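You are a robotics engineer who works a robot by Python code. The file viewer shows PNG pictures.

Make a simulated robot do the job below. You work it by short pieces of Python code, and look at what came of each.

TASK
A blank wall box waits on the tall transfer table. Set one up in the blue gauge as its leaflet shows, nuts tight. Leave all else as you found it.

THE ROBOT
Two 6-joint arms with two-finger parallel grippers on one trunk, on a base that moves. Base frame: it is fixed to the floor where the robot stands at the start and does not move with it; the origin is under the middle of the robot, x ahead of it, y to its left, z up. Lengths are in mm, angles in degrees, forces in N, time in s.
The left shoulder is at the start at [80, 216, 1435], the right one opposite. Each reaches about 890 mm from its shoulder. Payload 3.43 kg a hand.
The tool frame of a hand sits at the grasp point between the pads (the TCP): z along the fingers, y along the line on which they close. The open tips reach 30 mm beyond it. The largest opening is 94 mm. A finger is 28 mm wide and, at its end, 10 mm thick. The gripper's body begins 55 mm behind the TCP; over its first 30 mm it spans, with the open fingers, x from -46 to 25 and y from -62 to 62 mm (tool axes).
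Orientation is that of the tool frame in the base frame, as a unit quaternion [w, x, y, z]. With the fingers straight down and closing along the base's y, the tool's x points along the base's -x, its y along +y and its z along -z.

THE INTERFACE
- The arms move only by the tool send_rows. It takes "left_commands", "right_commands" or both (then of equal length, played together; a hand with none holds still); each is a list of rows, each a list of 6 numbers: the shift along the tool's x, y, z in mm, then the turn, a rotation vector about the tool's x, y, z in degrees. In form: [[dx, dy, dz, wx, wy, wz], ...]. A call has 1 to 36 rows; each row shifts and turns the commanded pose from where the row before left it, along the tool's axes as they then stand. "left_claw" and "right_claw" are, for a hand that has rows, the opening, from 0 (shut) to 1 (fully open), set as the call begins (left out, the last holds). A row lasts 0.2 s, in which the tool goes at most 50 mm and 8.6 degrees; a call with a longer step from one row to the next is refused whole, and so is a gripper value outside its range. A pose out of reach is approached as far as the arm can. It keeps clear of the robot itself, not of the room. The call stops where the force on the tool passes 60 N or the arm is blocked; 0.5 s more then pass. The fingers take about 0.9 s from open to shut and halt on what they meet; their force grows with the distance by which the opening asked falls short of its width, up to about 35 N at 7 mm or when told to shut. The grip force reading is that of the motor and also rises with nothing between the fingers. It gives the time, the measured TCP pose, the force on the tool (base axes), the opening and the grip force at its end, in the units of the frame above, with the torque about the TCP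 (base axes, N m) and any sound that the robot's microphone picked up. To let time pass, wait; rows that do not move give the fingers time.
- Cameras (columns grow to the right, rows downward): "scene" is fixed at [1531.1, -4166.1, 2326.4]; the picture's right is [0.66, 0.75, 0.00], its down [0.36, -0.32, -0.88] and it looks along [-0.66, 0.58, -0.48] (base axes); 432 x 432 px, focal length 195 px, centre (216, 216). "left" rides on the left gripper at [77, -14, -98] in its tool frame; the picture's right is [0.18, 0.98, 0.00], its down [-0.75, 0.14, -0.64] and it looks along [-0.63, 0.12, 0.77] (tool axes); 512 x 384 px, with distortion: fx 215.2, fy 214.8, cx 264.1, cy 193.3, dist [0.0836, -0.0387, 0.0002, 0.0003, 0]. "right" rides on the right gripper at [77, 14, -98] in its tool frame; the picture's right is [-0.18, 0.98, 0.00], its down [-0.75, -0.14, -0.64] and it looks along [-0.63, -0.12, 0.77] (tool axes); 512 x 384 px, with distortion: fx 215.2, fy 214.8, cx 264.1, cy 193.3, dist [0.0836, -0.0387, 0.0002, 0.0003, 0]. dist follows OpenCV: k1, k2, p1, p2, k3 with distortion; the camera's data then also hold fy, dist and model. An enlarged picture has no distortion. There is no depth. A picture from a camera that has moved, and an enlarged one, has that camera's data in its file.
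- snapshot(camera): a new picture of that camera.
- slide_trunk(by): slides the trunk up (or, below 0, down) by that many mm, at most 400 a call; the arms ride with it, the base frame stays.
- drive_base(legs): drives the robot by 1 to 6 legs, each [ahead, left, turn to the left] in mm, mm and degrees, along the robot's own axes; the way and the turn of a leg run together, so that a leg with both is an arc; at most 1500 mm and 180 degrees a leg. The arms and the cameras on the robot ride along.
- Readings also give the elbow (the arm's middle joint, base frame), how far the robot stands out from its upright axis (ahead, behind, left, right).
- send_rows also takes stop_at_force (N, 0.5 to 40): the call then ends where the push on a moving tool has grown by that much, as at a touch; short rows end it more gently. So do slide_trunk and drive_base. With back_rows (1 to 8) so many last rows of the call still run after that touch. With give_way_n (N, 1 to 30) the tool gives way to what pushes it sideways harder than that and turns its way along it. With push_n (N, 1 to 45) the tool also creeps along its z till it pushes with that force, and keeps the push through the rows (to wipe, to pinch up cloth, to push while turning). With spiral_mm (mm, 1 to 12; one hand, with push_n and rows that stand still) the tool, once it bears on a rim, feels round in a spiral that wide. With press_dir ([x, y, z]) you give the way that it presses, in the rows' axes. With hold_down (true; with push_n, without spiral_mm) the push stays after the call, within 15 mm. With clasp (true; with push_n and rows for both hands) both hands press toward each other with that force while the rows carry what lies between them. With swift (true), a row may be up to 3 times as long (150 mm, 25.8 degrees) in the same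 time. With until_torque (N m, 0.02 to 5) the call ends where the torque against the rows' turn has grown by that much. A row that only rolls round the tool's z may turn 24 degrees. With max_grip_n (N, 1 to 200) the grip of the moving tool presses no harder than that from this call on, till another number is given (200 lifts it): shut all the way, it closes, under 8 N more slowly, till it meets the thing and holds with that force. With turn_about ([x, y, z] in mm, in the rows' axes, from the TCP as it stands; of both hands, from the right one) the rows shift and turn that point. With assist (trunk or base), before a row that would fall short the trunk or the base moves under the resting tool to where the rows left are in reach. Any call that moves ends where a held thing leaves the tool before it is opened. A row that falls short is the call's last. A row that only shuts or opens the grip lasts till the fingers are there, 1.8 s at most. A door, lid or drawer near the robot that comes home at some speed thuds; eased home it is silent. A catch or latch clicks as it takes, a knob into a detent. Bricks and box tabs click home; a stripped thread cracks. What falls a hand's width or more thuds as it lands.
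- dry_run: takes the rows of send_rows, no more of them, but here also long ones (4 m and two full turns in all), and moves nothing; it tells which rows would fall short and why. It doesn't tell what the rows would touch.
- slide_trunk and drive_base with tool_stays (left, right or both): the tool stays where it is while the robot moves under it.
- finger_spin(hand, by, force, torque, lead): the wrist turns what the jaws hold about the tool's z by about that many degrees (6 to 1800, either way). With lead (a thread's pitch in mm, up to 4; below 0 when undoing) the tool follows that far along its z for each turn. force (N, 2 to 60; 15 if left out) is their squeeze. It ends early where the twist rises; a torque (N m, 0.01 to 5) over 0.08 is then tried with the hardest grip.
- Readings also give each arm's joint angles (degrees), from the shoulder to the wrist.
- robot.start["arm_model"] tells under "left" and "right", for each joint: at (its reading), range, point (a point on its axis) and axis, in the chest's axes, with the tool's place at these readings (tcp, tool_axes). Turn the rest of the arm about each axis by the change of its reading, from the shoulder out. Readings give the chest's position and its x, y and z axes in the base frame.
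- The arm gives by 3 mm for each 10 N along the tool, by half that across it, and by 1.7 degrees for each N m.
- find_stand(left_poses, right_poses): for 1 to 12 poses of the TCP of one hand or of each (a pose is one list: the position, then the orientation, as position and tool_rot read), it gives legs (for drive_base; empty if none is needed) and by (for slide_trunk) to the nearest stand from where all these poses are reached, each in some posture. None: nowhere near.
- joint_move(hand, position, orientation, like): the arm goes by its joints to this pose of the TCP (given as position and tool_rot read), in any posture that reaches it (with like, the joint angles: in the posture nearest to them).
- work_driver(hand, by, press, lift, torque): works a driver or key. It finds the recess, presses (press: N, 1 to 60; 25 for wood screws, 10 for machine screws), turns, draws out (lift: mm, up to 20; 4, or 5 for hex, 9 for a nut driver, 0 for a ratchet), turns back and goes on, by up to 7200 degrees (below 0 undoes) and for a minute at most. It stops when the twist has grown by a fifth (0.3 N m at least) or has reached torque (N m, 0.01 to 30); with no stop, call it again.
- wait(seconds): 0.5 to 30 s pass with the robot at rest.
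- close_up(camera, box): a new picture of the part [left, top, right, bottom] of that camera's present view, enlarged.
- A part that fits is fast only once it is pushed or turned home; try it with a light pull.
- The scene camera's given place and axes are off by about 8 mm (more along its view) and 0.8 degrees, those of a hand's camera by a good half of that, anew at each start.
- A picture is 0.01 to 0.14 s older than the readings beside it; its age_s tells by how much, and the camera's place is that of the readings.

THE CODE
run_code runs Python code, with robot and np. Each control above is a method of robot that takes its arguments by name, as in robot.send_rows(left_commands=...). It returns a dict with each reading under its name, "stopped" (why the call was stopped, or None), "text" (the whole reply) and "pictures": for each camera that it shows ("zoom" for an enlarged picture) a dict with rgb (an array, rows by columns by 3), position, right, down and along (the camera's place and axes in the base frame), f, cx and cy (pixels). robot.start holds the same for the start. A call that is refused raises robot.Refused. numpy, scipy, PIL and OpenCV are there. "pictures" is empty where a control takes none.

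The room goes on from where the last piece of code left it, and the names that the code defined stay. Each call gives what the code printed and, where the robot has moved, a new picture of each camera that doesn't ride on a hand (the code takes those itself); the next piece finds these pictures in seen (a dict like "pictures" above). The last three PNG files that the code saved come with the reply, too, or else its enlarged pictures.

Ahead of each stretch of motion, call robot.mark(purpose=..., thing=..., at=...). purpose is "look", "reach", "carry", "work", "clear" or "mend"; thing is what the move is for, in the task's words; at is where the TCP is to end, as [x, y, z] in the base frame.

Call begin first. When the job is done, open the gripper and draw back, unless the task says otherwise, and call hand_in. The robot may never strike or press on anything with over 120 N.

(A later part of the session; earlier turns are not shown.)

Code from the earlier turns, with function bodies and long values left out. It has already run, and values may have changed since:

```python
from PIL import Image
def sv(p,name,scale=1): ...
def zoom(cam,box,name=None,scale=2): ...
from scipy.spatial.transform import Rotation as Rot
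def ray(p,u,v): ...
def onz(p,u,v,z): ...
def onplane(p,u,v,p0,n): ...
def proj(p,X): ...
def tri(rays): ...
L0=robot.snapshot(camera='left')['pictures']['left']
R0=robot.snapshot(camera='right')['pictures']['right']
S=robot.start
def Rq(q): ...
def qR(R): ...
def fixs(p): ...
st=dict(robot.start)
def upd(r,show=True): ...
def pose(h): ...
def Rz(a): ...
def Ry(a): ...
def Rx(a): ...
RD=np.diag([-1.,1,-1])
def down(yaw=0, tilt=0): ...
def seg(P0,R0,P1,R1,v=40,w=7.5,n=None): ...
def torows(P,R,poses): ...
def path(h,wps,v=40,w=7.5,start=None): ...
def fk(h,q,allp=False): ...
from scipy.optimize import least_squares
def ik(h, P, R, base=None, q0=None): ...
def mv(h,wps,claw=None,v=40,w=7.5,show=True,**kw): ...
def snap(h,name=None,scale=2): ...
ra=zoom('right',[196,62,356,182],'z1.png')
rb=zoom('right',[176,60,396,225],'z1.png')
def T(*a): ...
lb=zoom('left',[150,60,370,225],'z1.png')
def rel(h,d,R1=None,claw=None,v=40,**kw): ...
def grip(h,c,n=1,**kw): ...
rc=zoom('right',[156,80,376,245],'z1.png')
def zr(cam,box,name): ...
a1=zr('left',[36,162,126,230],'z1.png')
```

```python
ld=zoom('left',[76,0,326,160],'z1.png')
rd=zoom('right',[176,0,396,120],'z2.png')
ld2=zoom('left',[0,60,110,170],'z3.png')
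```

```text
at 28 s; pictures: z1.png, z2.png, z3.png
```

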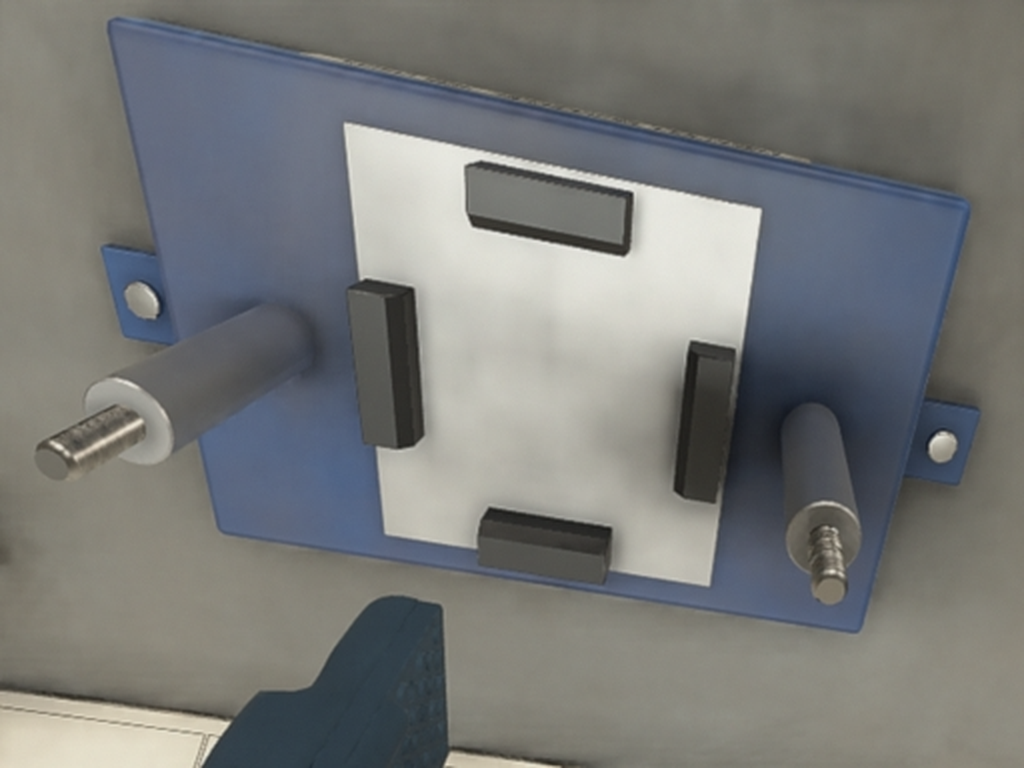

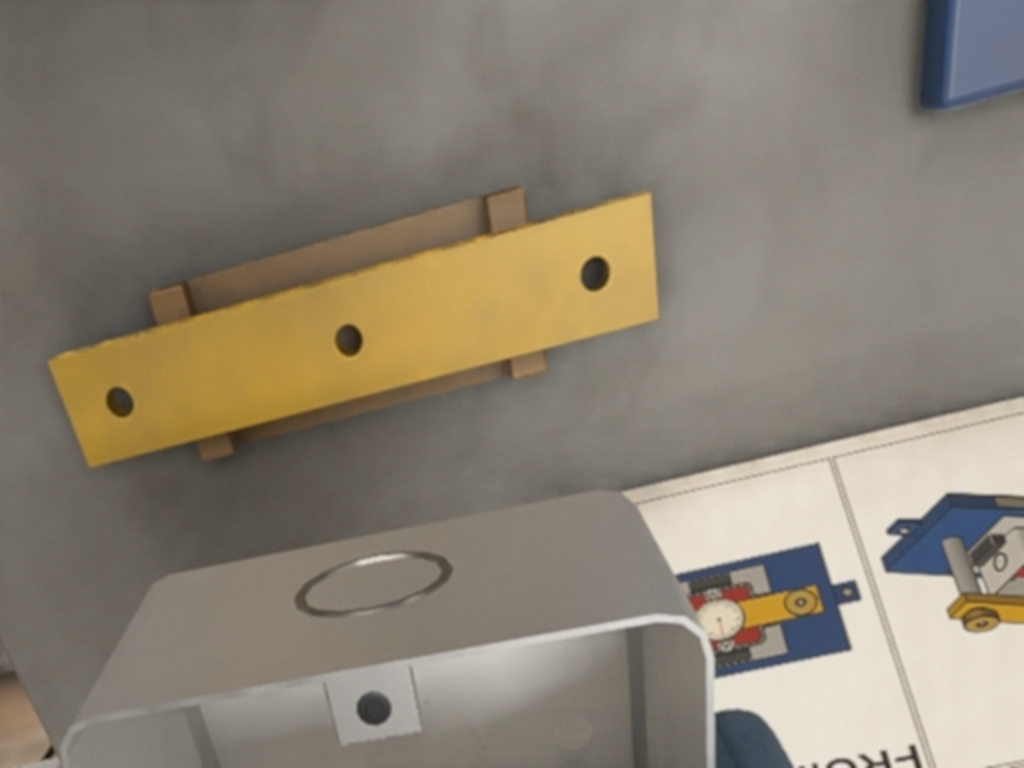

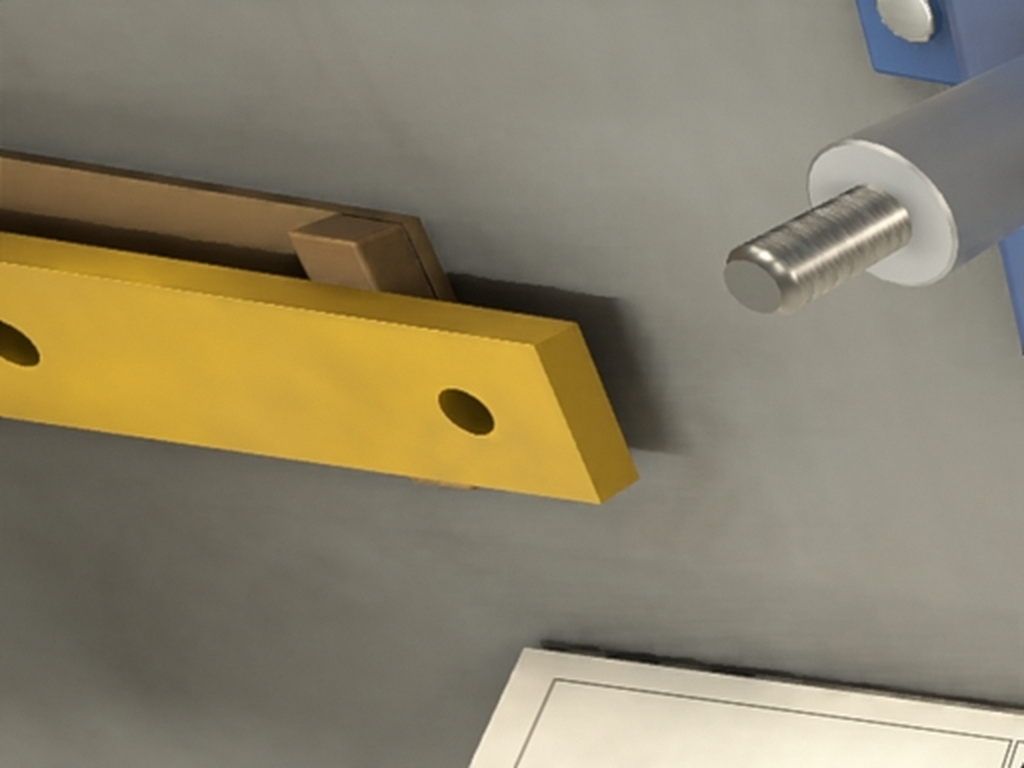

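```python
print('bar hole',T((rd,595,273),(ld2,466,412)))
print('bar c',T((rd,651,192),(ld2,536,346)),T((rd,659,318),(ld2,600,503)))
print('gauge corner',T((rd,943,107),(ld,220,531)))
print('leaflet dial',T((rd,722,620),(a1,1024-514,768-395)))
for h in (865,870,875,880):
    c=np.array([onz(ld,u/2,v/2,h) for u,v in [(344,123),(762,209),(710,586),(385,534)]]); print(h,c.round(1).tolist(),c.mean(0))
def post(p,uvs,xy):
    o,d=ray(p,uvs[0]/2,uvs[1]/2); X,e=tri([(o,d),(np.r_[xy,0],np.array([0,0,1.]))]); return X,e
for h in (940,950,960,970,980):
    a=onz(ld,129/2,421/2,h); b=onz(ld,823/2,538/2,h); c=onz(ld,53/2,461/2,h); d=onz(ld,829/2,589/2,h)
    print(h,a,b,np.linalg.norm(a-b),(a+b)/2,'tips',c,d,np.linalg.norm(c-d),(c+d)/2)
```

```text
bar hole (array([-1432.2,   383.9,   881.5]), array([1.5, 1.5]))
bar c (array([-1417.3,   365.2,   881.2]), array([1.4, 1.4])) (array([-1448.7,   366.7,   881.5]), array([1.7, 1.7]))
gauge corner (array([-1420.8,   281. ,   871.5]), array([1.8, 1.8]))
leaflet dial (array([-1535. ,   361.8,   913.7]), array([1.7, 1.7]))
865 [[-1306.0, 225.1, 865.0], [-1310.8, 114.7, 865.0], [-1420.9, 119.6, 865.0], [-1416.1, 230.0, 865.0]] [-1363.45   172.35   865.  ]
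870 [[-1305.7, 223.3, 870.0], [-1310.4, 114.8, 870.0], [-1418.6, 119.5, 870.0], [-1413.9, 228.1, 870.0]] [-1362.15   171.44   870.  ]
875 [[-1305.3, 221.5, 875.0], [-1310.0, 114.8, 875.0], [-1416.4, 119.5, 875.0], [-1411.7, 226.2, 875.0]] [-1360.85   170.52   875.  ]
880 [[-1305.0, 219.8, 880.0], [-1309.5, 114.8, 880.0], [-1414.1, 119.5, 880.0], [-1409.6, 224.4, 880.0]] [-1359.55   169.61   880.  ]
940 [-1363.42   257.8    940.  ] [-1370.79    91.53   940.  ] 166.43360408921245 [-1367.1    174.67   940.  ] tips [-1375.17   278.91   940.  ] [-1384.1     87.71   940.  ] 191.40741538037426 [-1379.64   183.31   940.  ]
950 [-1359.97   251.62   950.  ] [-1367.01    92.66   950.  ] 159.1178412721042 [-1363.49   172.14   950.  ] tips [-1371.2   271.8   950. ] [-1379.74    89.     950.  ] 182.9939026164018 [-1375.47   180.4    950.  ]
960 [-1356.51   245.43   960.  ] [-1363.24    93.78   960.  ] 151.80207845499595 [-1359.88   169.61   960.  ] tips [-1367.23   264.68   960.  ] [-1375.38    90.29   960.  ] 174.58038985242933 [-1371.31   177.49   960.  ]
970 [-1353.06   239.25   970.  ] [-1359.46    94.91   970.  ] 144.48631563788774 [-1356.26   167.08   970.  ] tips [-1363.26   257.57   970.  ] [-1371.02    91.58   970.  ] 166.16687708845677 [-1367.14   174.58   970.  ]
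980 [-1349.61   233.06   980.  ] [-1355.69    96.03   980.  ] 137.1705528207795 [-1352.65   164.55   980.  ] tips [-1359.3    250.46   980.  ] [-1366.66    92.88   980.  ] 157.7533643244843 [-1362.98   171.67   980.  ]
at 28 s; pictures: none, as the robot has not moved
```

```python
def mv2(lw,rw,lclaw=None,rclaw=None,v=40,w=7.5,**kw):
    # one straight leg for each hand, played together
    n=max(len(path('left',[lw],v,w)),len(path('right',[rw],v,w))); a={}
    for h,wp,c in (('left',lw,lclaw),('right',rw,rclaw)):
        P,R=pose(h); a[h+'_commands']=torows(P,R,seg(P,R,np.array(wp[0],float),wp[1],n=n))
        if c is not None: a[h+'_claw']=c
    return upd(robot.send_rows(**a,**kw))
GY=177.5
print(ik('right',[-1361,171,1060],down(GY)),ik('right',[-1361,171,925],down(GY)),ik('left',[-1380,-45,1070],down(GY-15)))
robot.mark(purpose='carry',thing='blank wall box',at=[-1361,171,927])
mv2(([-1380,-45,1070],down(GY-15)),([-1361,171,1065],down(GY)),lclaw=0.55,v=35)
Re=snap('right','r.png'); Le=snap('left','l.png')
```

```text
(array([ -30.2,   32.4,    0. ,   72.4,    0. , -104.9,   29.2]), 0.0) (array([-30.2,  35. ,   0. ,  43.4,   0. , -78.5,  29.2]), 0.0) (array([   7. ,   22.1,    0. ,   91.1,   -0. , -113.2,  -21. ]), 0.0)
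t 31.5 stopped None base [-813.0, 195.7, 176.5] trunk [-836.0, 4.0]
  left [-1380.4, -43.7, 1069.7] [-0.001, 0.988, -0.152, 0.001] F [0.2, -0.2, 0.5] T [-0.01, 0.0, -0.01] w 51.8 0.2 j [7.0, 22.1, 0.0, 91.2, 0.0, -113.5, -21.0]
  right [-1361.1, 169.4, 1063.1] [0.002, 1.0, -0.022, -0.001] F [0.5, 0.2, -0.9] T [0.0, 0.0, 0.04] w 74.2 35.2 j [-30.4, 32.5, 0.0, 73.2, 0.2, -105.6, 29.3]
  > left joints allow a turn about the tool's z of: [150.0, -190.0]
  > right joints allow a turn about the tool's z of: [140.0, -200.0]
at 32 s; pictures: scene, r.png, l.png
```

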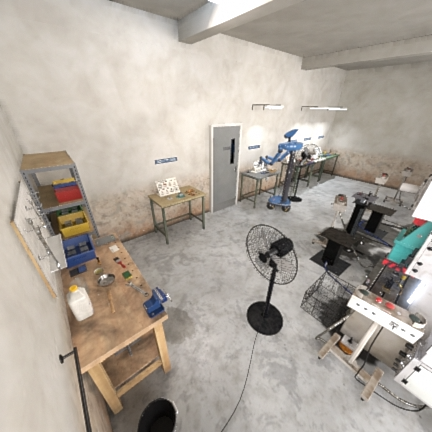

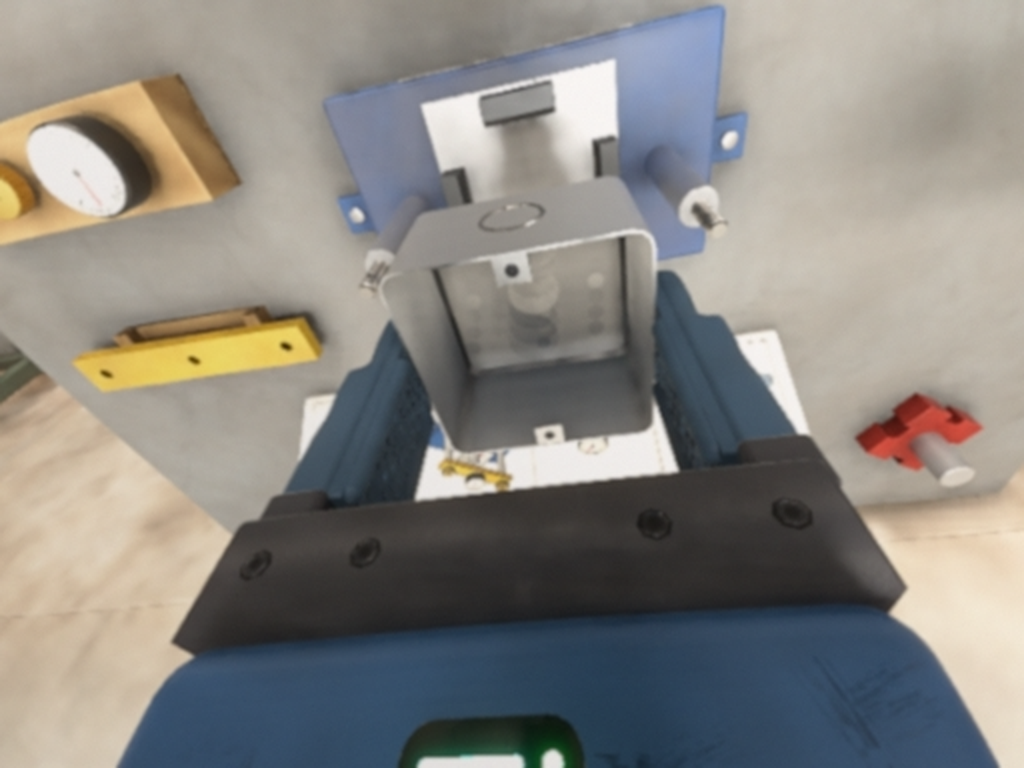

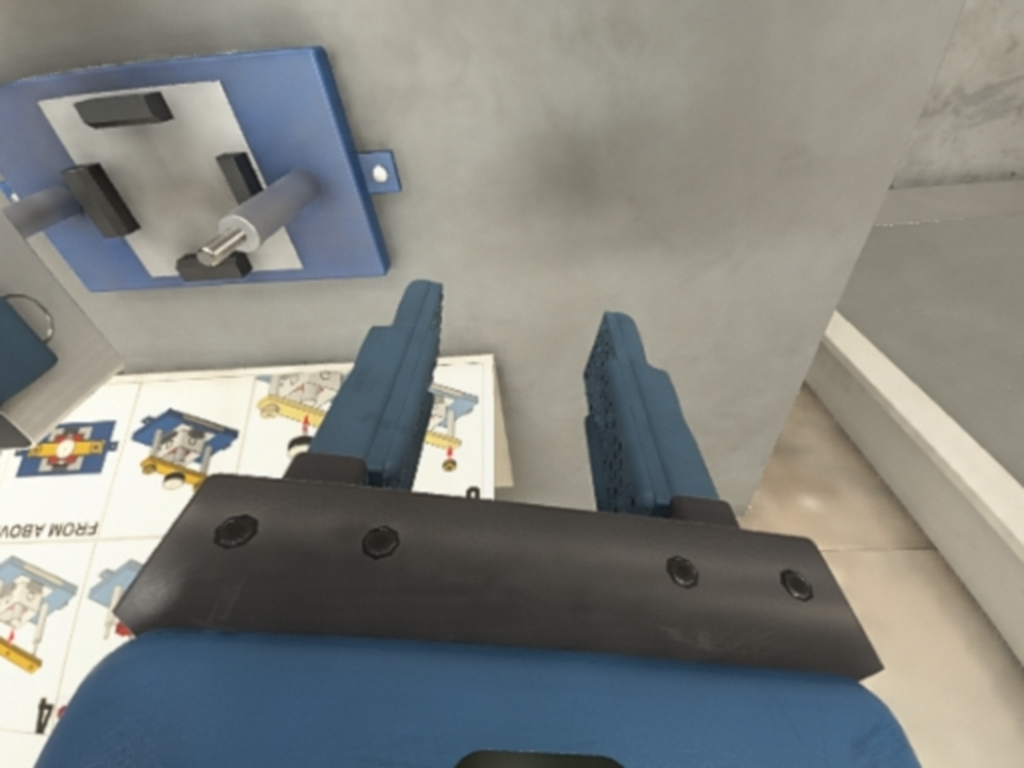

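```python
re=zoom('right',[156,0,386,155],'z1.png')
le=zoom('left',[0,10,210,160],'z2.png')
re2=zoom('right',[418,185,503,250],'z3.png')
```

```text
at 32 s; pictures: z1.png, z2.png, z3.png
```

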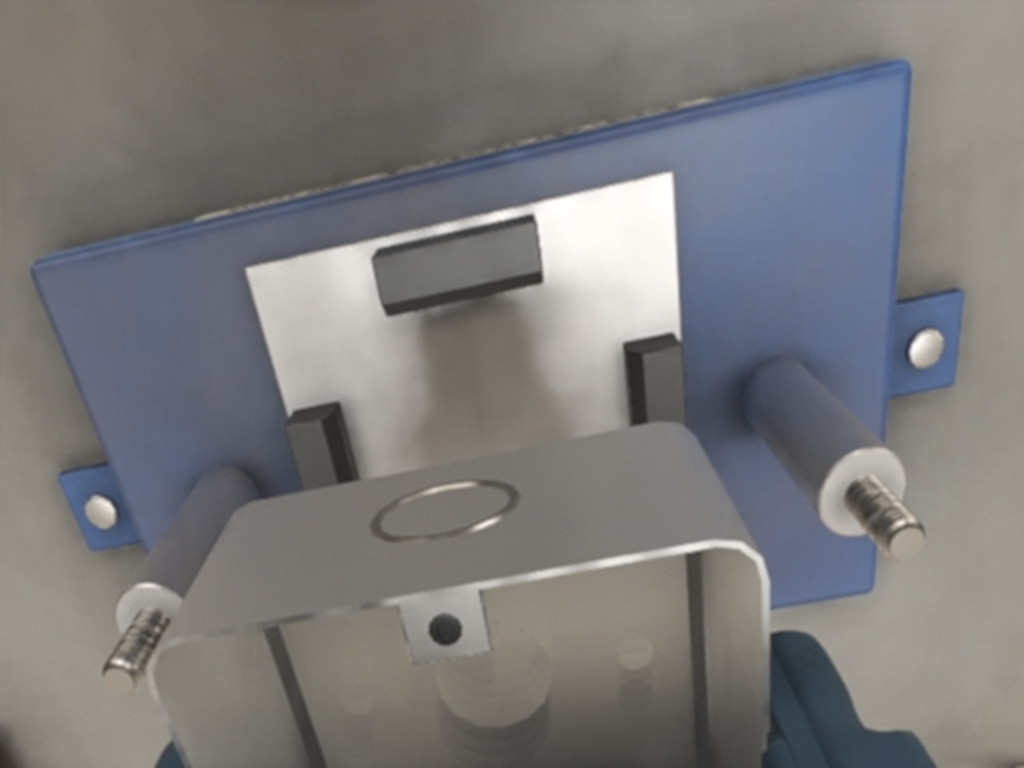

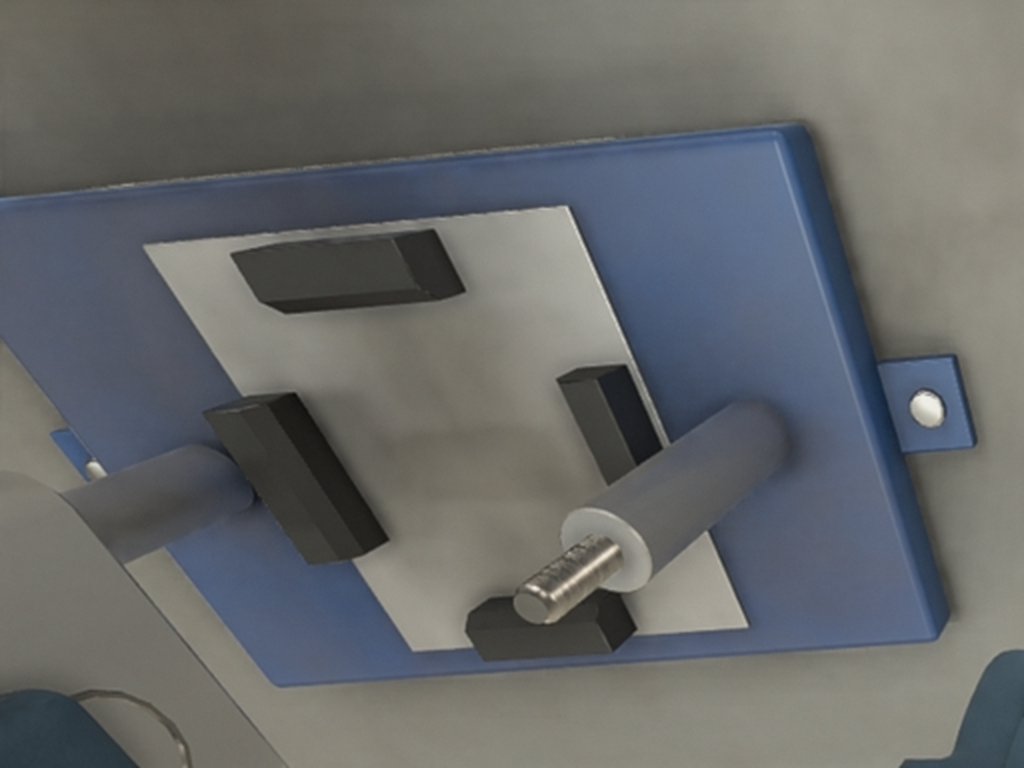

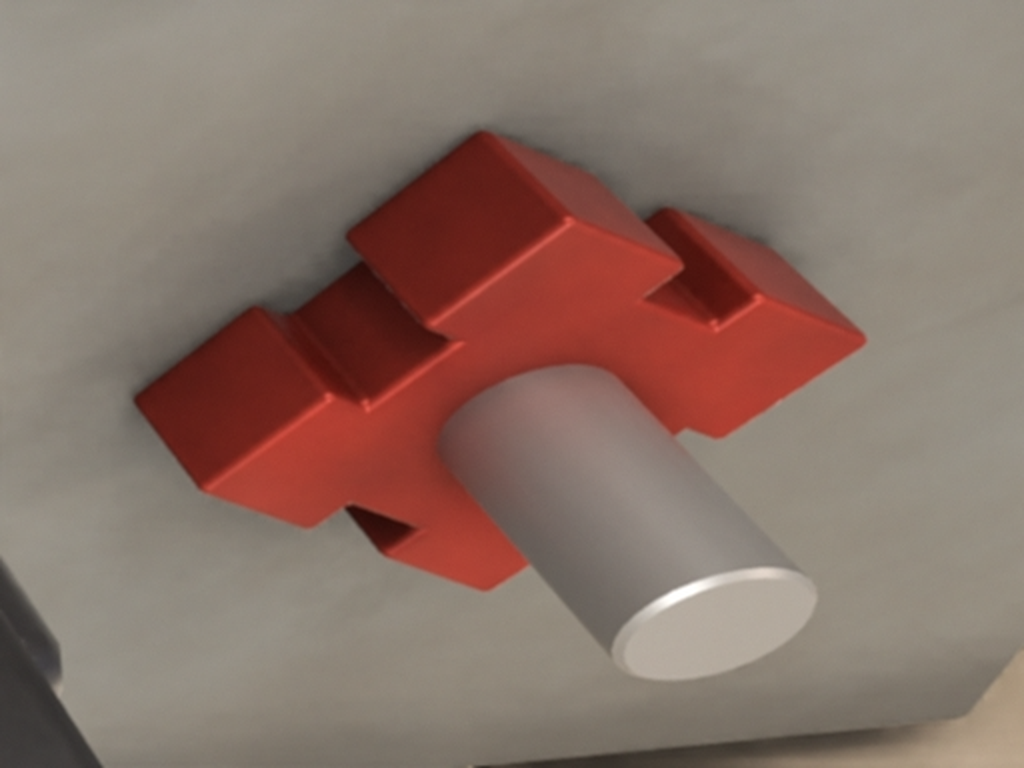

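```python
re3=zoom('right',[25,130,185,225],'z1.png')
re4=zoom('right',[0,25,130,130],'z2.png')
le2=zoom('left',[196,120,336,225],'z3.png')
```

```text
at 32 s; pictures: z1.png, z2.png, z3.png
```

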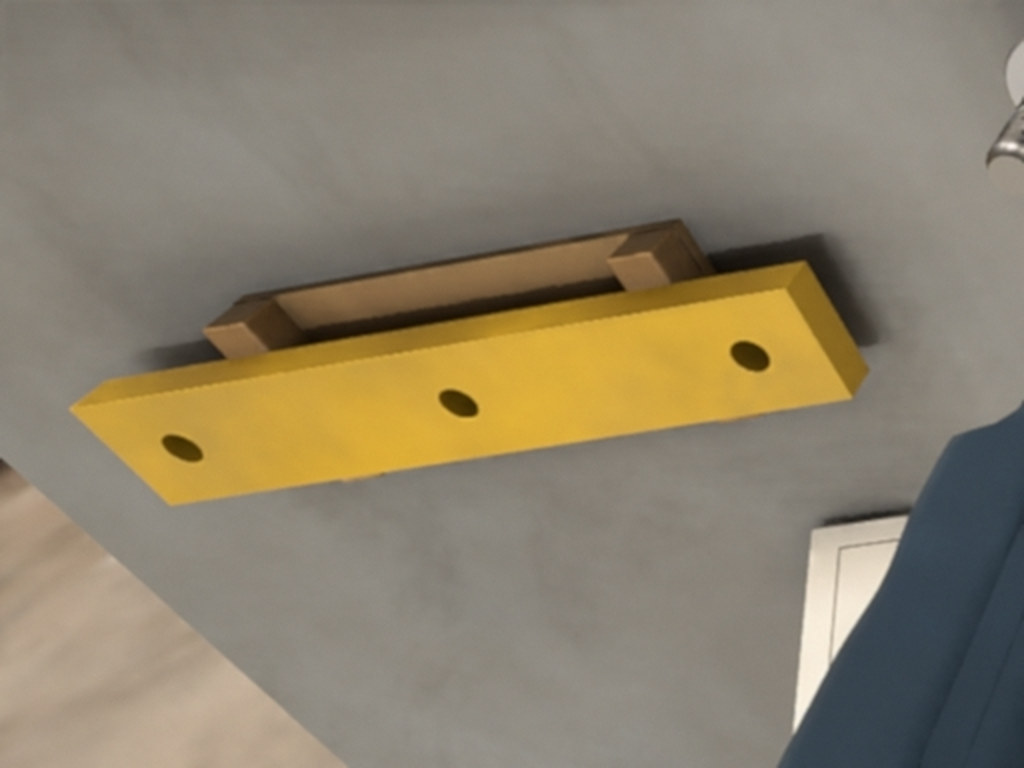

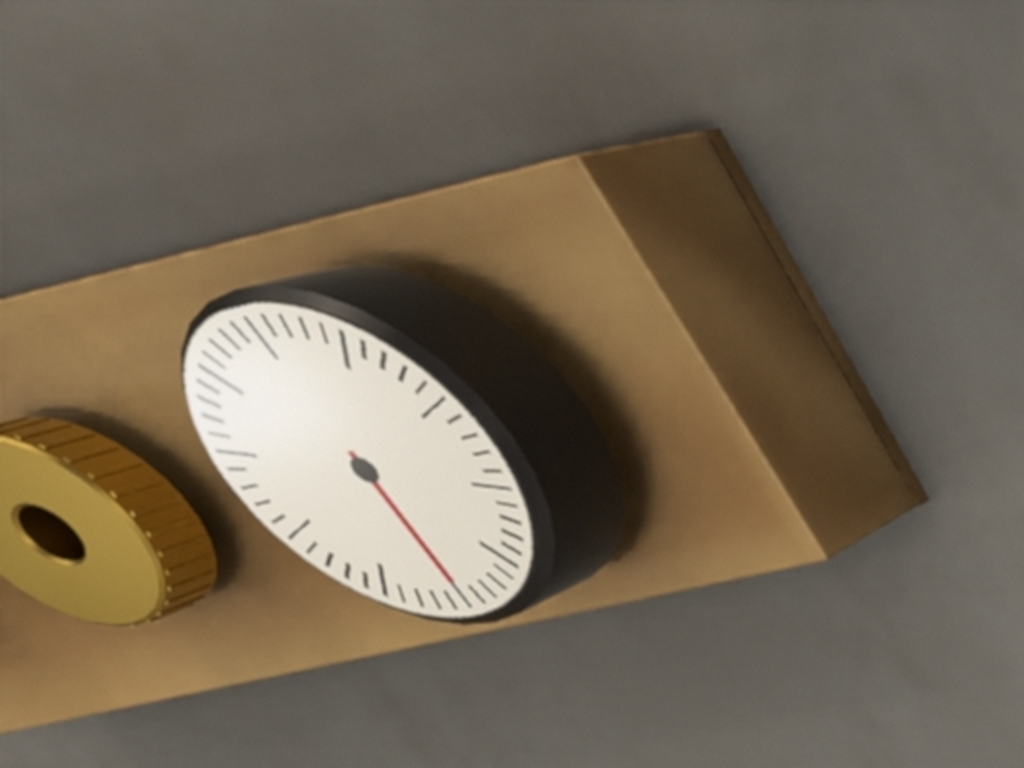

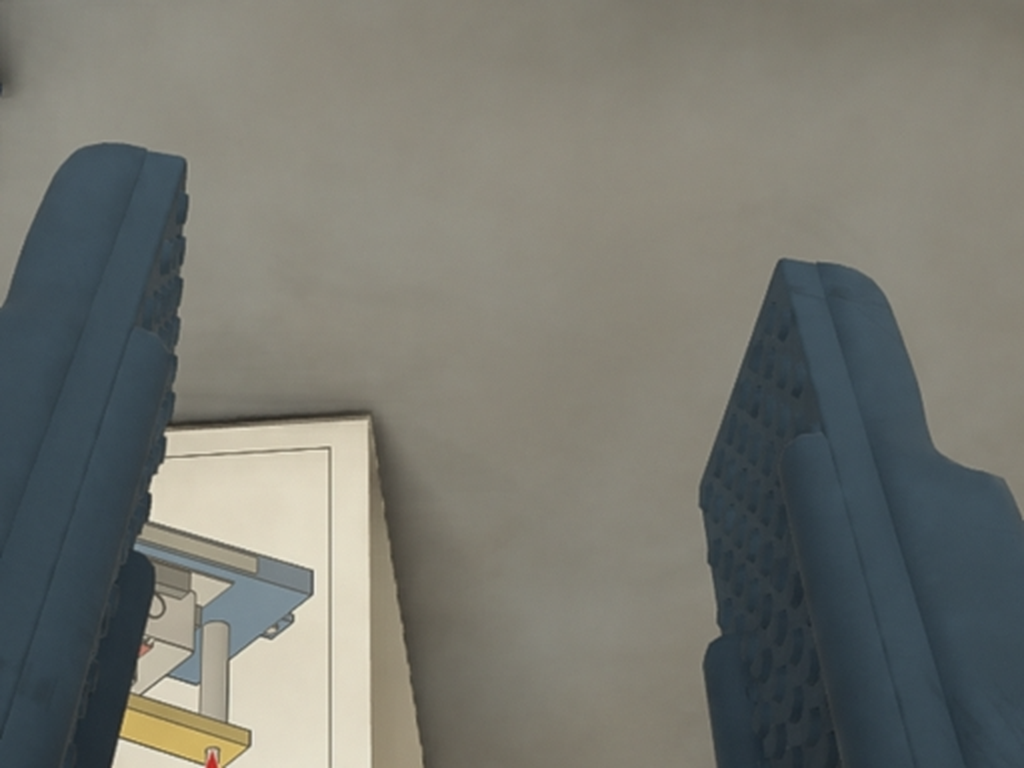

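```python
def camR(p):
    M=np.stack([p['right'],p['down'],p['along']],1); U,_,Vt=np.linalg.svd(M); return U@Vt
NOM={}
for h,p,sg in (('left',L0,-1),('right',R0,1)):
    Ms=[Rq(S[h+'_tool_rot']).T@camR(p), pose(h)[1].T@camR(Le if h=='left' else Re)]
    NOM[h]=(np.array([77,14.3*sg,-98.]),Rot.from_matrix(Ms).mean().as_matrix())
    print(h,NOM[h][1].T.round(4).tolist())
OBS=[]  # (hand, shot, picture, name, u, v)
def add(h,shot,p,**pts):
    for n,(u,v) in pts.items(): OBS.append((h,shot,p,n,u/2,v/2))
add('right','a',ra,lug1=(466,328),lug2=(511,603),pin1=(686,318),pin2=(790,388),s1=(191,189),s2=(147,326),s3=(404,96))
add('right','b',rb,lug1=(379,180),lug2=(444,513),pin1=(595,84),pin2=(714,181),s1=(152,131),s2=(118,274),s3=(341,33))
add('right','c',rc,pin1=(786,162),pin2=(957,298),s1=(162,146),s2=(130,314),s3=(412,29))
add('left','d',ld,W1=(344,123),W2=(762,209),W3=(710,586),W4=(385,534),SR=(129,421),SL=(823,538),TR=(53,461),TL=(829,589),scL=(942,446),scR=(143,300),tabL1=(979,407),tabR1=(101,246))
add('left','d',ld2,bh1=(466,412),bc1=(536,346),bc2=(600,503),TR=(753,286),lfR=(526,648))
add('right','d',rd,bh1=(595,273),bh2=(348.5,340),bh3=(119.5,401),bc1=(651,192),bc2=(659,318),bc3=(48,361),bc4=(90,467))
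add('right','e',re,W1=(246,268),W2=(673,172),SL=(862,491),TL=(906,541),TR=(118,681),scL=(926,348),scR=(100,511),tabL1=(963,290),tabR1=(58,475))
add('right','e',re3,bh1=(750,356),bh2=(459,403),bh3=(182,448),bc1=(786,289),bc2=(853,399),bc3=(71,409),bc4=(170,505),lfR=(812,528))
add('left','e',le,W1=(143,245),W2=(568,206),W3=(748,627),W4=(412,651),SL=(606,550),TL=(533,605),scL=(927,408),tabL1=(954,356))
FOBS=[('right',rb,1,-1,94,83,456),('right',rb,-1,-1,94,150,600),('right',rb,1,1,94,760,343),('right',rb,-1,1,94,755,510),
 ('left',lb,1,-1,93.8,169,349),('left',lb,-1,-1,93.8,176,516),('left',lb,1,1,93.8,855,465),('left',lb,-1,1,93.8,789,608),
 ('left',le2,1,-1,51.8,185,157),('left',le2,1,1,51.8,782,259),('left',le2,-1,1,51.8,699,487)]
GN=['gx','gy','gyaw','zp','hw','hp','zs','zt']
def gpt(g,n):
    # gauge frame: x away from the robot, y to the robot's left
    gx,gy,yaw,zp,hw,hp,zs,zt=g
    loc={'W1':(-hw,-hw,zp),'W2':(-hw,hw,zp),'W3':(hw,hw,zp),'W4':(hw,-hw,zp),'SL':(0,hp,zs),'SR':(0,-hp,zs),'TL':(0,hp,zt),'TR':(0,-hp,zt)}[n]
    return np.array([gx,gy,0])+Rz(yaw)@np.array(loc)
GP=('W1','W2','W3','W4','SL','SR','TL','TR')
LEVEL=[['bh1','bh2','bh3','bc1','bc2','bc3','bc4'],['s1','s2','s3'],['scL','scR'],['tabL1','tabR1'],['lug1','lug2']]
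CAL={}; SHOT={}; PTS={}
def cal(h,p,shot=None,c=None,s=None):
    c=CAL[h] if c is None else c
    Rc=camR(p); pos=np.array(p['position'])+Rc@c[3:]; Rc=Rc@Rot.from_rotvec(c[:3],degrees=True).as_matrix()
    if s is None and shot is not None: s=SHOT.get((h,shot))
    if s is not None: pos=pos+s[3:]; Rc=Rot.from_rotvec(s[:3],degrees=True).as_matrix()@Rc
    q=dict(p); q.update(position=pos,right=Rc[:,0],down=Rc[:,1],along=Rc[:,2]); return q
def toolcam(h,p,c=None):
    q=dict(p); t,M=NOM[h]; q.update(position=t,right=M[:,0],down=M[:,1],along=M[:,2]); return cal(h,q,c=c)
def bundle(verbose=True):
    global G,FT
    from collections import Counter
    cnt=Counter(n for n,_,_ in set((o[3],o[0],o[1]) for o in OBS))
    obs=[o for o in OBS if o[3] in GP or cnt[o[3]]>1]
    names=sorted(set(o[3] for o in obs if o[3] not in GP)); shots=sorted(set(o[:2] for o in obs))
    X0=[tri([ray(o[2],o[4],o[5]) for o in obs if o[3]==n])[0] for n in names]
    x0=np.r_[np.zeros(12),[13.5,.5,29.5],[-1361.6,171,177.5,872,54,77.5,955,983],np.zeros(6*len(shots)),np.ravel(X0)]
    groups={}
    for o in obs: groups.setdefault((o[0],o[1],id(o[2])),[]).append(o)
    def un(x): return {'left':x[:6],'right':x[6:12]},x[12:15],x[15:23],dict(zip(shots,x[23:23+6*len(shots)].reshape(-1,6))),dict(zip(names,x[23+6*len(shots):].reshape(-1,3)))
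    def f(x,rep=False):
        c,ft,g,sh,P=un(x); P=dict(P); P.update({n:gpt(g,n) for n in GP}); res=[]
        for (h,s,_),os_ in groups.items():
            q=cal(h,os_[0][2],c=c[h],s=sh[(h,s)]); e=(proj(q,[P[o[3]] for o in os_])-np.array([o[4:6] for o in os_]))
            res.append(e.ravel()/.6)
            if rep:
                for o,ee in zip(os_,e):
                    if np.linalg.norm(ee)>1.3: print('  res',h,s,o[3],ee)
        for h,p,sx,sy,w,u,v in FOBS:
            e=proj(toolcam(h,p,c[h]),[sx*ft[0],sy*(w/2+ft[1]),ft[2]])[0]-np.array([u,v])/2; res.append(e/1.2)
            if rep and np.linalg.norm(e)>1.5: print('  fres',h,sx,sy,w,e)
        for h in c: res.append(c[h]/np.array([.5,.5,.5,3,3,4]))
        res.append((ft-[13.5,.5,29.7])/[.5,.5,.7])
        for s in sh.values(): res.append(s/np.array([.08,.08,.08,.7,.7,.7]))
        for L in LEVEL:
            z=np.array([P[n][2] for n in L if n in P])
            if len(z)>1: res.append((z-z.mean())/.1)
        return np.concatenate(res)
    s=least_squares(f,x0,x_scale='jac',max_nfev=15)
    c,FT,G,sh,P=un(s.x); CAL.update(c); SHOT.update(sh); PTS.update(P)
    if verbose:
        f(s.x,True); sd=np.sqrt(np.diag(np.linalg.pinv(s.jac.T@s.jac)))
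        print('chi2',2*s.cost,'dof',len(s.fun)-len(s.x)); print('cal',c,'sd',sd[:12]); print('ft',FT); print('G',dict(zip(GN,G.round(2).tolist())),sd[15:23])
        for k,v in sh.items(): print(k,v)
        print({k:v.round(1).tolist() for k,v in P.items()})
bundle()
```

```text
left [[0.1851, 0.9827, 0.0006], [-0.7535, 0.1423, -0.6419], [-0.6309, 0.1184, 0.7668]]
right [[-0.1823, 0.9832, 0.0016], [-0.7561, -0.1391, -0.6395], [-0.6285, -0.1178, 0.7688]]
chi2 66.54024847125322 dof 109
cal {'left': array([-0.25,  0.18, -0.01,  2.62, -3.85, -0.47]), 'right': array([-0.1 , -0.49, -0.18, -0.18, -1.96, -2.26])} sd [0.1  0.12 0.1  0.33 0.51 1.14 0.12 0.13 0.1  0.4  0.55 1.05]
ft [13.52  0.82 29.53]
G {'gx': -1360.33, 'gy': 168.82, 'gyaw': 177.52, 'zp': 869.78, 'hw': 53.95, 'hp': 78.27, 'zs': 951.83, 'zt': 980.2} [0.75 0.64 0.11 1.8  0.26 0.39 1.46 1.37]
('left', 'd') [ 0.03  0.06 -0.06 -0.53  0.42  0.1 ]
('left', 'e') [-0.03  0.    0.07 -0.45 -0.08  0.71]
('right', 'a') [-0.03 -0.02 -0.03 -0.06 -0.53 -0.23]
('right', 'b') [-0.   -0.02 -0.01 -0.24  0.35  0.18]
('right', 'c') [0.03 0.04 0.03 0.3  0.18 0.05]
('right', 'd') [-0.    0.    0.03 -0.05 -0.09  0.08]
('right', 'e') [ 0.   -0.04 -0.01  1.03 -0.25 -0.89]
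{'bc1': [-1416.3, 366.3, 875.5], 'bc2': [-1448.2, 368.0, 875.6], 'bc3': [-1407.8, 558.9, 875.6], 'bc4': [-1439.6, 560.6, 875.6], 'bh1': [-1431.4, 385.4, 875.6], 'bh2': [-1427.9, 463.6, 875.5], 'bh3': [-1424.3, 541.9, 875.6], 'lfR': [-1503.3, 423.9, 849.2], 'lug1': [867.1, -111.7, 1048.6], 'lug2': [932.4, -113.5, 1048.6], 'pin1': [853.7, -79.1, 1074.3], 'pin2': [869.2, -64.4, 1074.4], 's1': [862.7, -159.9, 998.6], 's2': [888.9, -178.0, 998.5], 's3': [854.1, -117.5, 998.5], 'scL': [-1365.4, 46.5, 856.5], 'scR': [-1354.6, 291.0, 856.4], 'tabL1': [-1354.1, 36.3, 852.0], 'tabR1': [-1342.9, 301.0, 852.0]}
at 32 s; pictures: none, as the robot has not moved
```

```python
def toolpose(h,p,shot=None):
    Rc=camR(p); pos=np.array(p['position'],float); s=SHOT.get((h,shot))
    if s is not None: pos=pos+s[3:]; Rc=Rot.from_rotvec(s[:3],degrees=True).as_matrix()@Rc
    t,M=NOM[h]; R=Rc@M.T; return pos-R@t,R
def ypr(R):
    M=R@RD.T; return Rot.from_matrix(M).as_euler('ZYX',degrees=True)
tc=toolcam('right',rc)
l1_=onz(tc,464/2,251/2,10.7); l2_=onz(tc,554/2,639/2,10.7); print(l1_,l2_,(l1_+l2_)/2)
print([onz(tc,u/2,v/2,10.7) for u,v in [(160,300),(318,655),(792,605),(798,200)]])
P,R=toolpose('right',re,'e'); print(P,ypr(R),pose('right')[0],ypr(pose('right')[1]))
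bo=(l1_+l2_)/2; Rt=down(G[2])
tgt=np.array([G[0],G[1],955])-Rt@np.r_[bo[:2],0]; print(tgt)
r=rel('right',tgt-P,Rt,v=18)
Rf=snap('right','r.png'); rf=zoom('right',[116,40,426,250],'z1.png'); lf=zoom('left',[0,10,210,160],'z2.png')
```

```text
[31.49 -0.2  10.7 ] [-33.39   0.11  10.7 ] [-0.95 -0.04 10.7 ]
[array([ 31.96, -37.02,  10.7 ]), array([-30.48, -36.99,  10.7 ]), array([-32.38,  36.24,  10.7 ]), array([30.68, 37.29, 10.7 ])]
[-1360.4    168.9   1064.12] [177.55  -0.11   0.2 ] [-1361.1   169.4  1063.1] [177.48  -0.11   0.23]
[-1359.39   168.74   955.  ]
t 33.4 stopped None base [-813.0, 195.8, 176.5] trunk [-836.0, 4.0]
  left [-1380.6, -43.9, 1069.8] [-0.001, 0.988, -0.152, 0.002] F [-0.4, 0.3, 0.0] T [-0.01, 0.03, -0.02] w 51.8 0.0 j [7.1, 22.1, 0.0, 91.2, 0.0, -113.5, -21.0]
  right [-1359.3, 171.3, 955.7] [-0.002, 1.0, -0.021, 0.005] F [-0.3, 0.1, -0.5] T [-0.02, 0.01, 0.04] w 74.2 35.1 j [-30.4, 32.9, 0.0, 52.8, 0.0, -86.3, 29.3]
  > right joints allow a turn about the tool's z of: [140.0, -200.0]
at 33 s; pictures: scene, r.png, z1.png, z2.png
```

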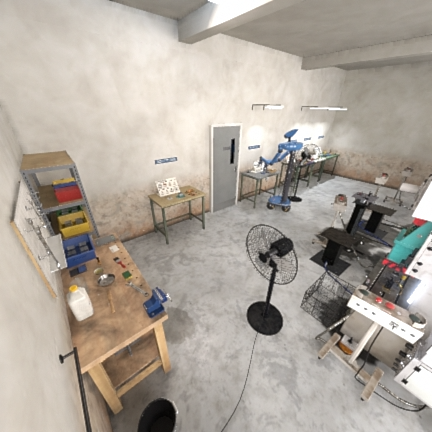

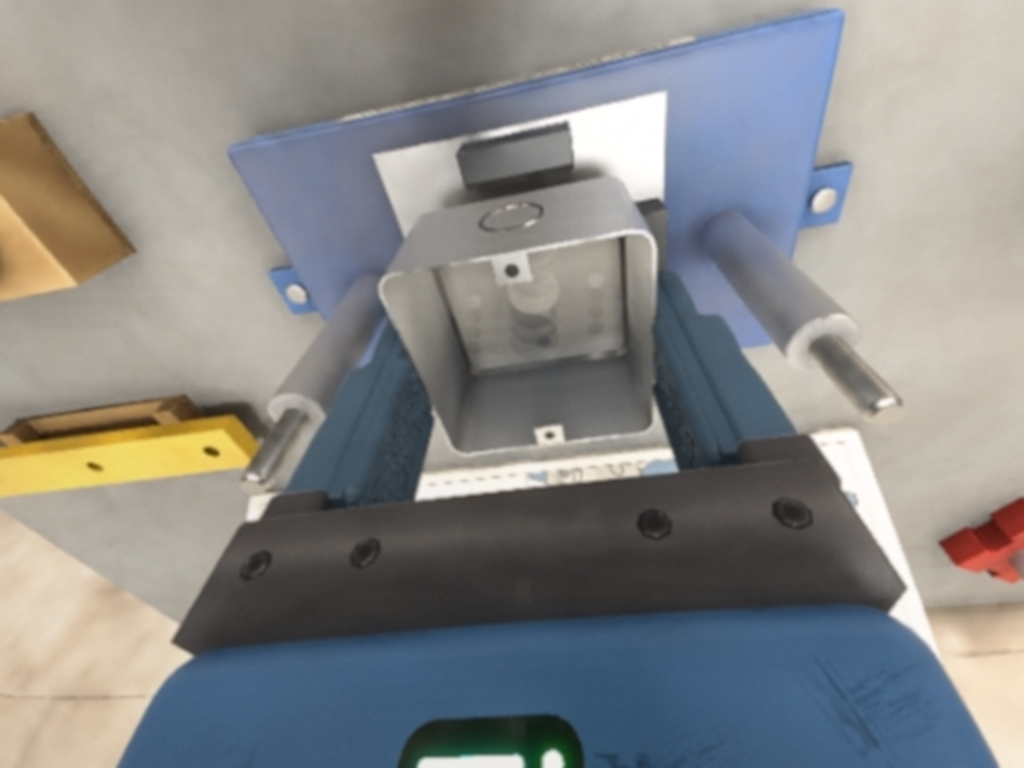

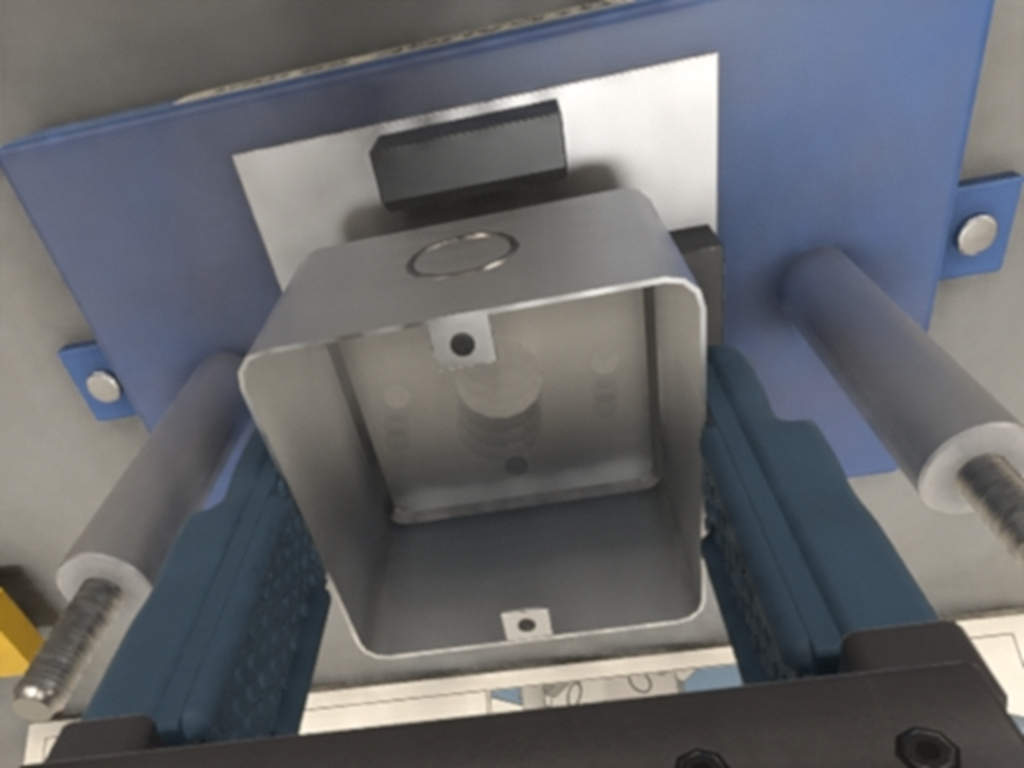

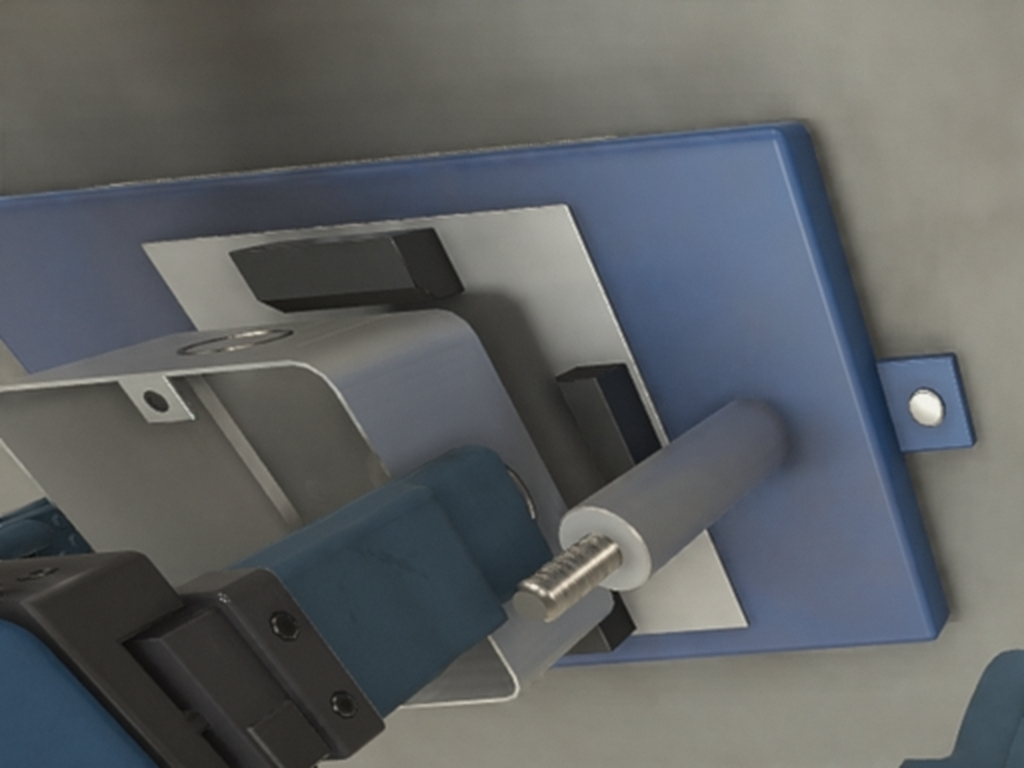

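```python
add('right','f',rf,W1=(232,155),W2=(718,53),scL=(977,234),scR=(103,386),tabL1=(1021,174),tabR1=(58,352),TR=(34,707),lugf=(462,344))
add('right','f',Rf,TL=(888,410))
add('left','e',lf,)
OBS.append(('left','e',le,'lugf',156/2,402/2))
bundle()
P,R=toolpose('right',rf,'f'); print(P,ypr(R)); print('box bottom',P+R@np.r_[bo[:2],60.7],'lug',P+R@l1_)
def fkw(h):
    c=np.array(st['chest position']); C=np.array(st['chest axes']).T; p,r=fk(h,st[h+'_joint angles']); return c+C@p,C@r
print(fkw('right')[0],ypr(fkw('right')[1]))
q=cal('left',ld,'d')
def gl(X): return Rz(G[2]).T@(np.array(X)-[G[0],G[1],0])
print([gl(onz(q,u/2,v/2,G[3])) for u,v in [(414,288),(424,436),(489,509),(611,528)]])
```

```text
res left d tabL1 [0.37 1.26]
chi2 80.1328557901944 dof 126
cal {'left': array([-0.28,  0.16, -0.03,  2.67, -3.91, -0.47]), 'right': array([-0.09, -0.41, -0.15, -0.42, -1.99, -2.26])} sd [0.09 0.11 0.09 0.31 0.51 1.13 0.1  0.11 0.09 0.35 0.53 1.05]
ft [13.52  0.82 29.53]
G {'gx': -1360.44, 'gy': 168.59, 'gyaw': 177.52, 'zp': 871.06, 'hw': 53.8, 'hp': 78.07, 'zs': 952.68, 'zt': 980.91} [0.69 0.5  0.11 1.54 0.22 0.32 1.29 1.21]
('left', 'd') [ 0.01  0.07 -0.06 -0.74  0.38  0.33]
('left', 'e') [ 0.    0.    0.06 -0.68  0.17  0.78]
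('right', 'a') [-0.03 -0.02 -0.03 -0.07 -0.61 -0.24]
('right', 'b') [-0.   -0.02 -0.01 -0.24  0.35  0.19]
('right', 'c') [0.03 0.04 0.03 0.31 0.26 0.06]
('right', 'd') [-0.01  0.02  0.02 -0.2  -0.22  0.04]
('right', 'e') [ 0.04 -0.   -0.02  0.87 -0.44 -0.52]
('right', 'f') [-0.04 -0.07  0.02  0.75  0.11 -0.62]
{'bc1': [-1416.6, 365.8, 876.2], 'bc2': [-1448.4, 367.6, 876.2], 'bc3': [-1408.0, 558.1, 876.2], 'bc4': [-1439.8, 559.7, 876.2], 'bh1': [-1431.6, 384.9, 876.2], 'bh2': [-1428.1, 463.0, 876.2], 'bh3': [-1424.5, 541.1, 876.2], 'lfR': [-1502.8, 422.5, 850.9], 'lug1': [867.0, -111.7, 1048.6], 'lug2': [932.4, -113.4, 1048.6], 'lugf': [-1327.5, 169.0, 945.4], 'pin1': [853.6, -79.1, 1074.3], 'pin2': [869.2, -64.3, 1074.4], 's1': [862.7, -159.8, 998.5], 's2': [888.9, -177.8, 998.5], 's3': [854.1, -117.4, 998.5], 'scL': [-1365.5, 46.7, 858.0], 'scR': [-1354.7, 290.2, 858.0], 'tabL1': [-1354.2, 36.5, 853.8], 'tabR1': [-1343.1, 300.0, 853.8]}
[-1359.1    170.12   955.77] [177.54   0.27  -0.19]
box bottom [-1359.75   170.39   895.07] lug [-1327.58   169.     945.22]
[-1358.83   170.7    955.48] [177.53   0.54  -0.31]
[array([-19.64, -38.83, 871.06]), array([ 20.17, -38.86, 871.06]), array([ 39.63, -19.74, 871.06]), array([ 39.28,  19.52, 871.06])]
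at 33 s; pictures: none, as the robot has not moved
```

```python
P,R=pose('right')
r=mv('right',[(P+[-0.7,-1.6,-7],R,4),(P+[-0.7,-1.6,-27],R,2.5)],stop_at_force=4)
rg=zoom('right',[116,40,426,250],'z1.png'); lg=zoom('left',[0,10,210,160],'z2.png')
```

```text
t 36.1 stopped stopped in row 10 (right hand): the force on the tool changed by as much as was asked; the commanded pose now lies on the row's line, as far along as the tool got base [-813.1, 195.8, 176.5] trunk [-837.0, 3.0]
  left [-1380.9, -43.9, 1069.6] [-0.001, 0.988, -0.152, 0.002] F [0.1, 0.3, 0.2] T [-0.01, -0.04, -0.01] w 51.8 0.1 j [7.1, 22.1, 0.0, 91.2, 0.0, -113.5, -21.0]
  right [-1360.6, 168.6, 931.9] [0.0, 1.0, -0.021, 0.002] F [0.0, 0.3, -0.9] T [-0.02, 0.0, 0.01] w 74.2 34.8 j [-30.5, 34.5, 0.0, 45.8, 0.1, -80.5, 29.3]
  > right joints allow a turn about the tool's z of: [140.0, -200.0]
  > stopped in row 10 (right hand): the force on the tool changed by as much as was asked; the commanded pose now lies on the row's line, as far along as the tool got
at 36 s; pictures: scene, z1.png, z2.png
```

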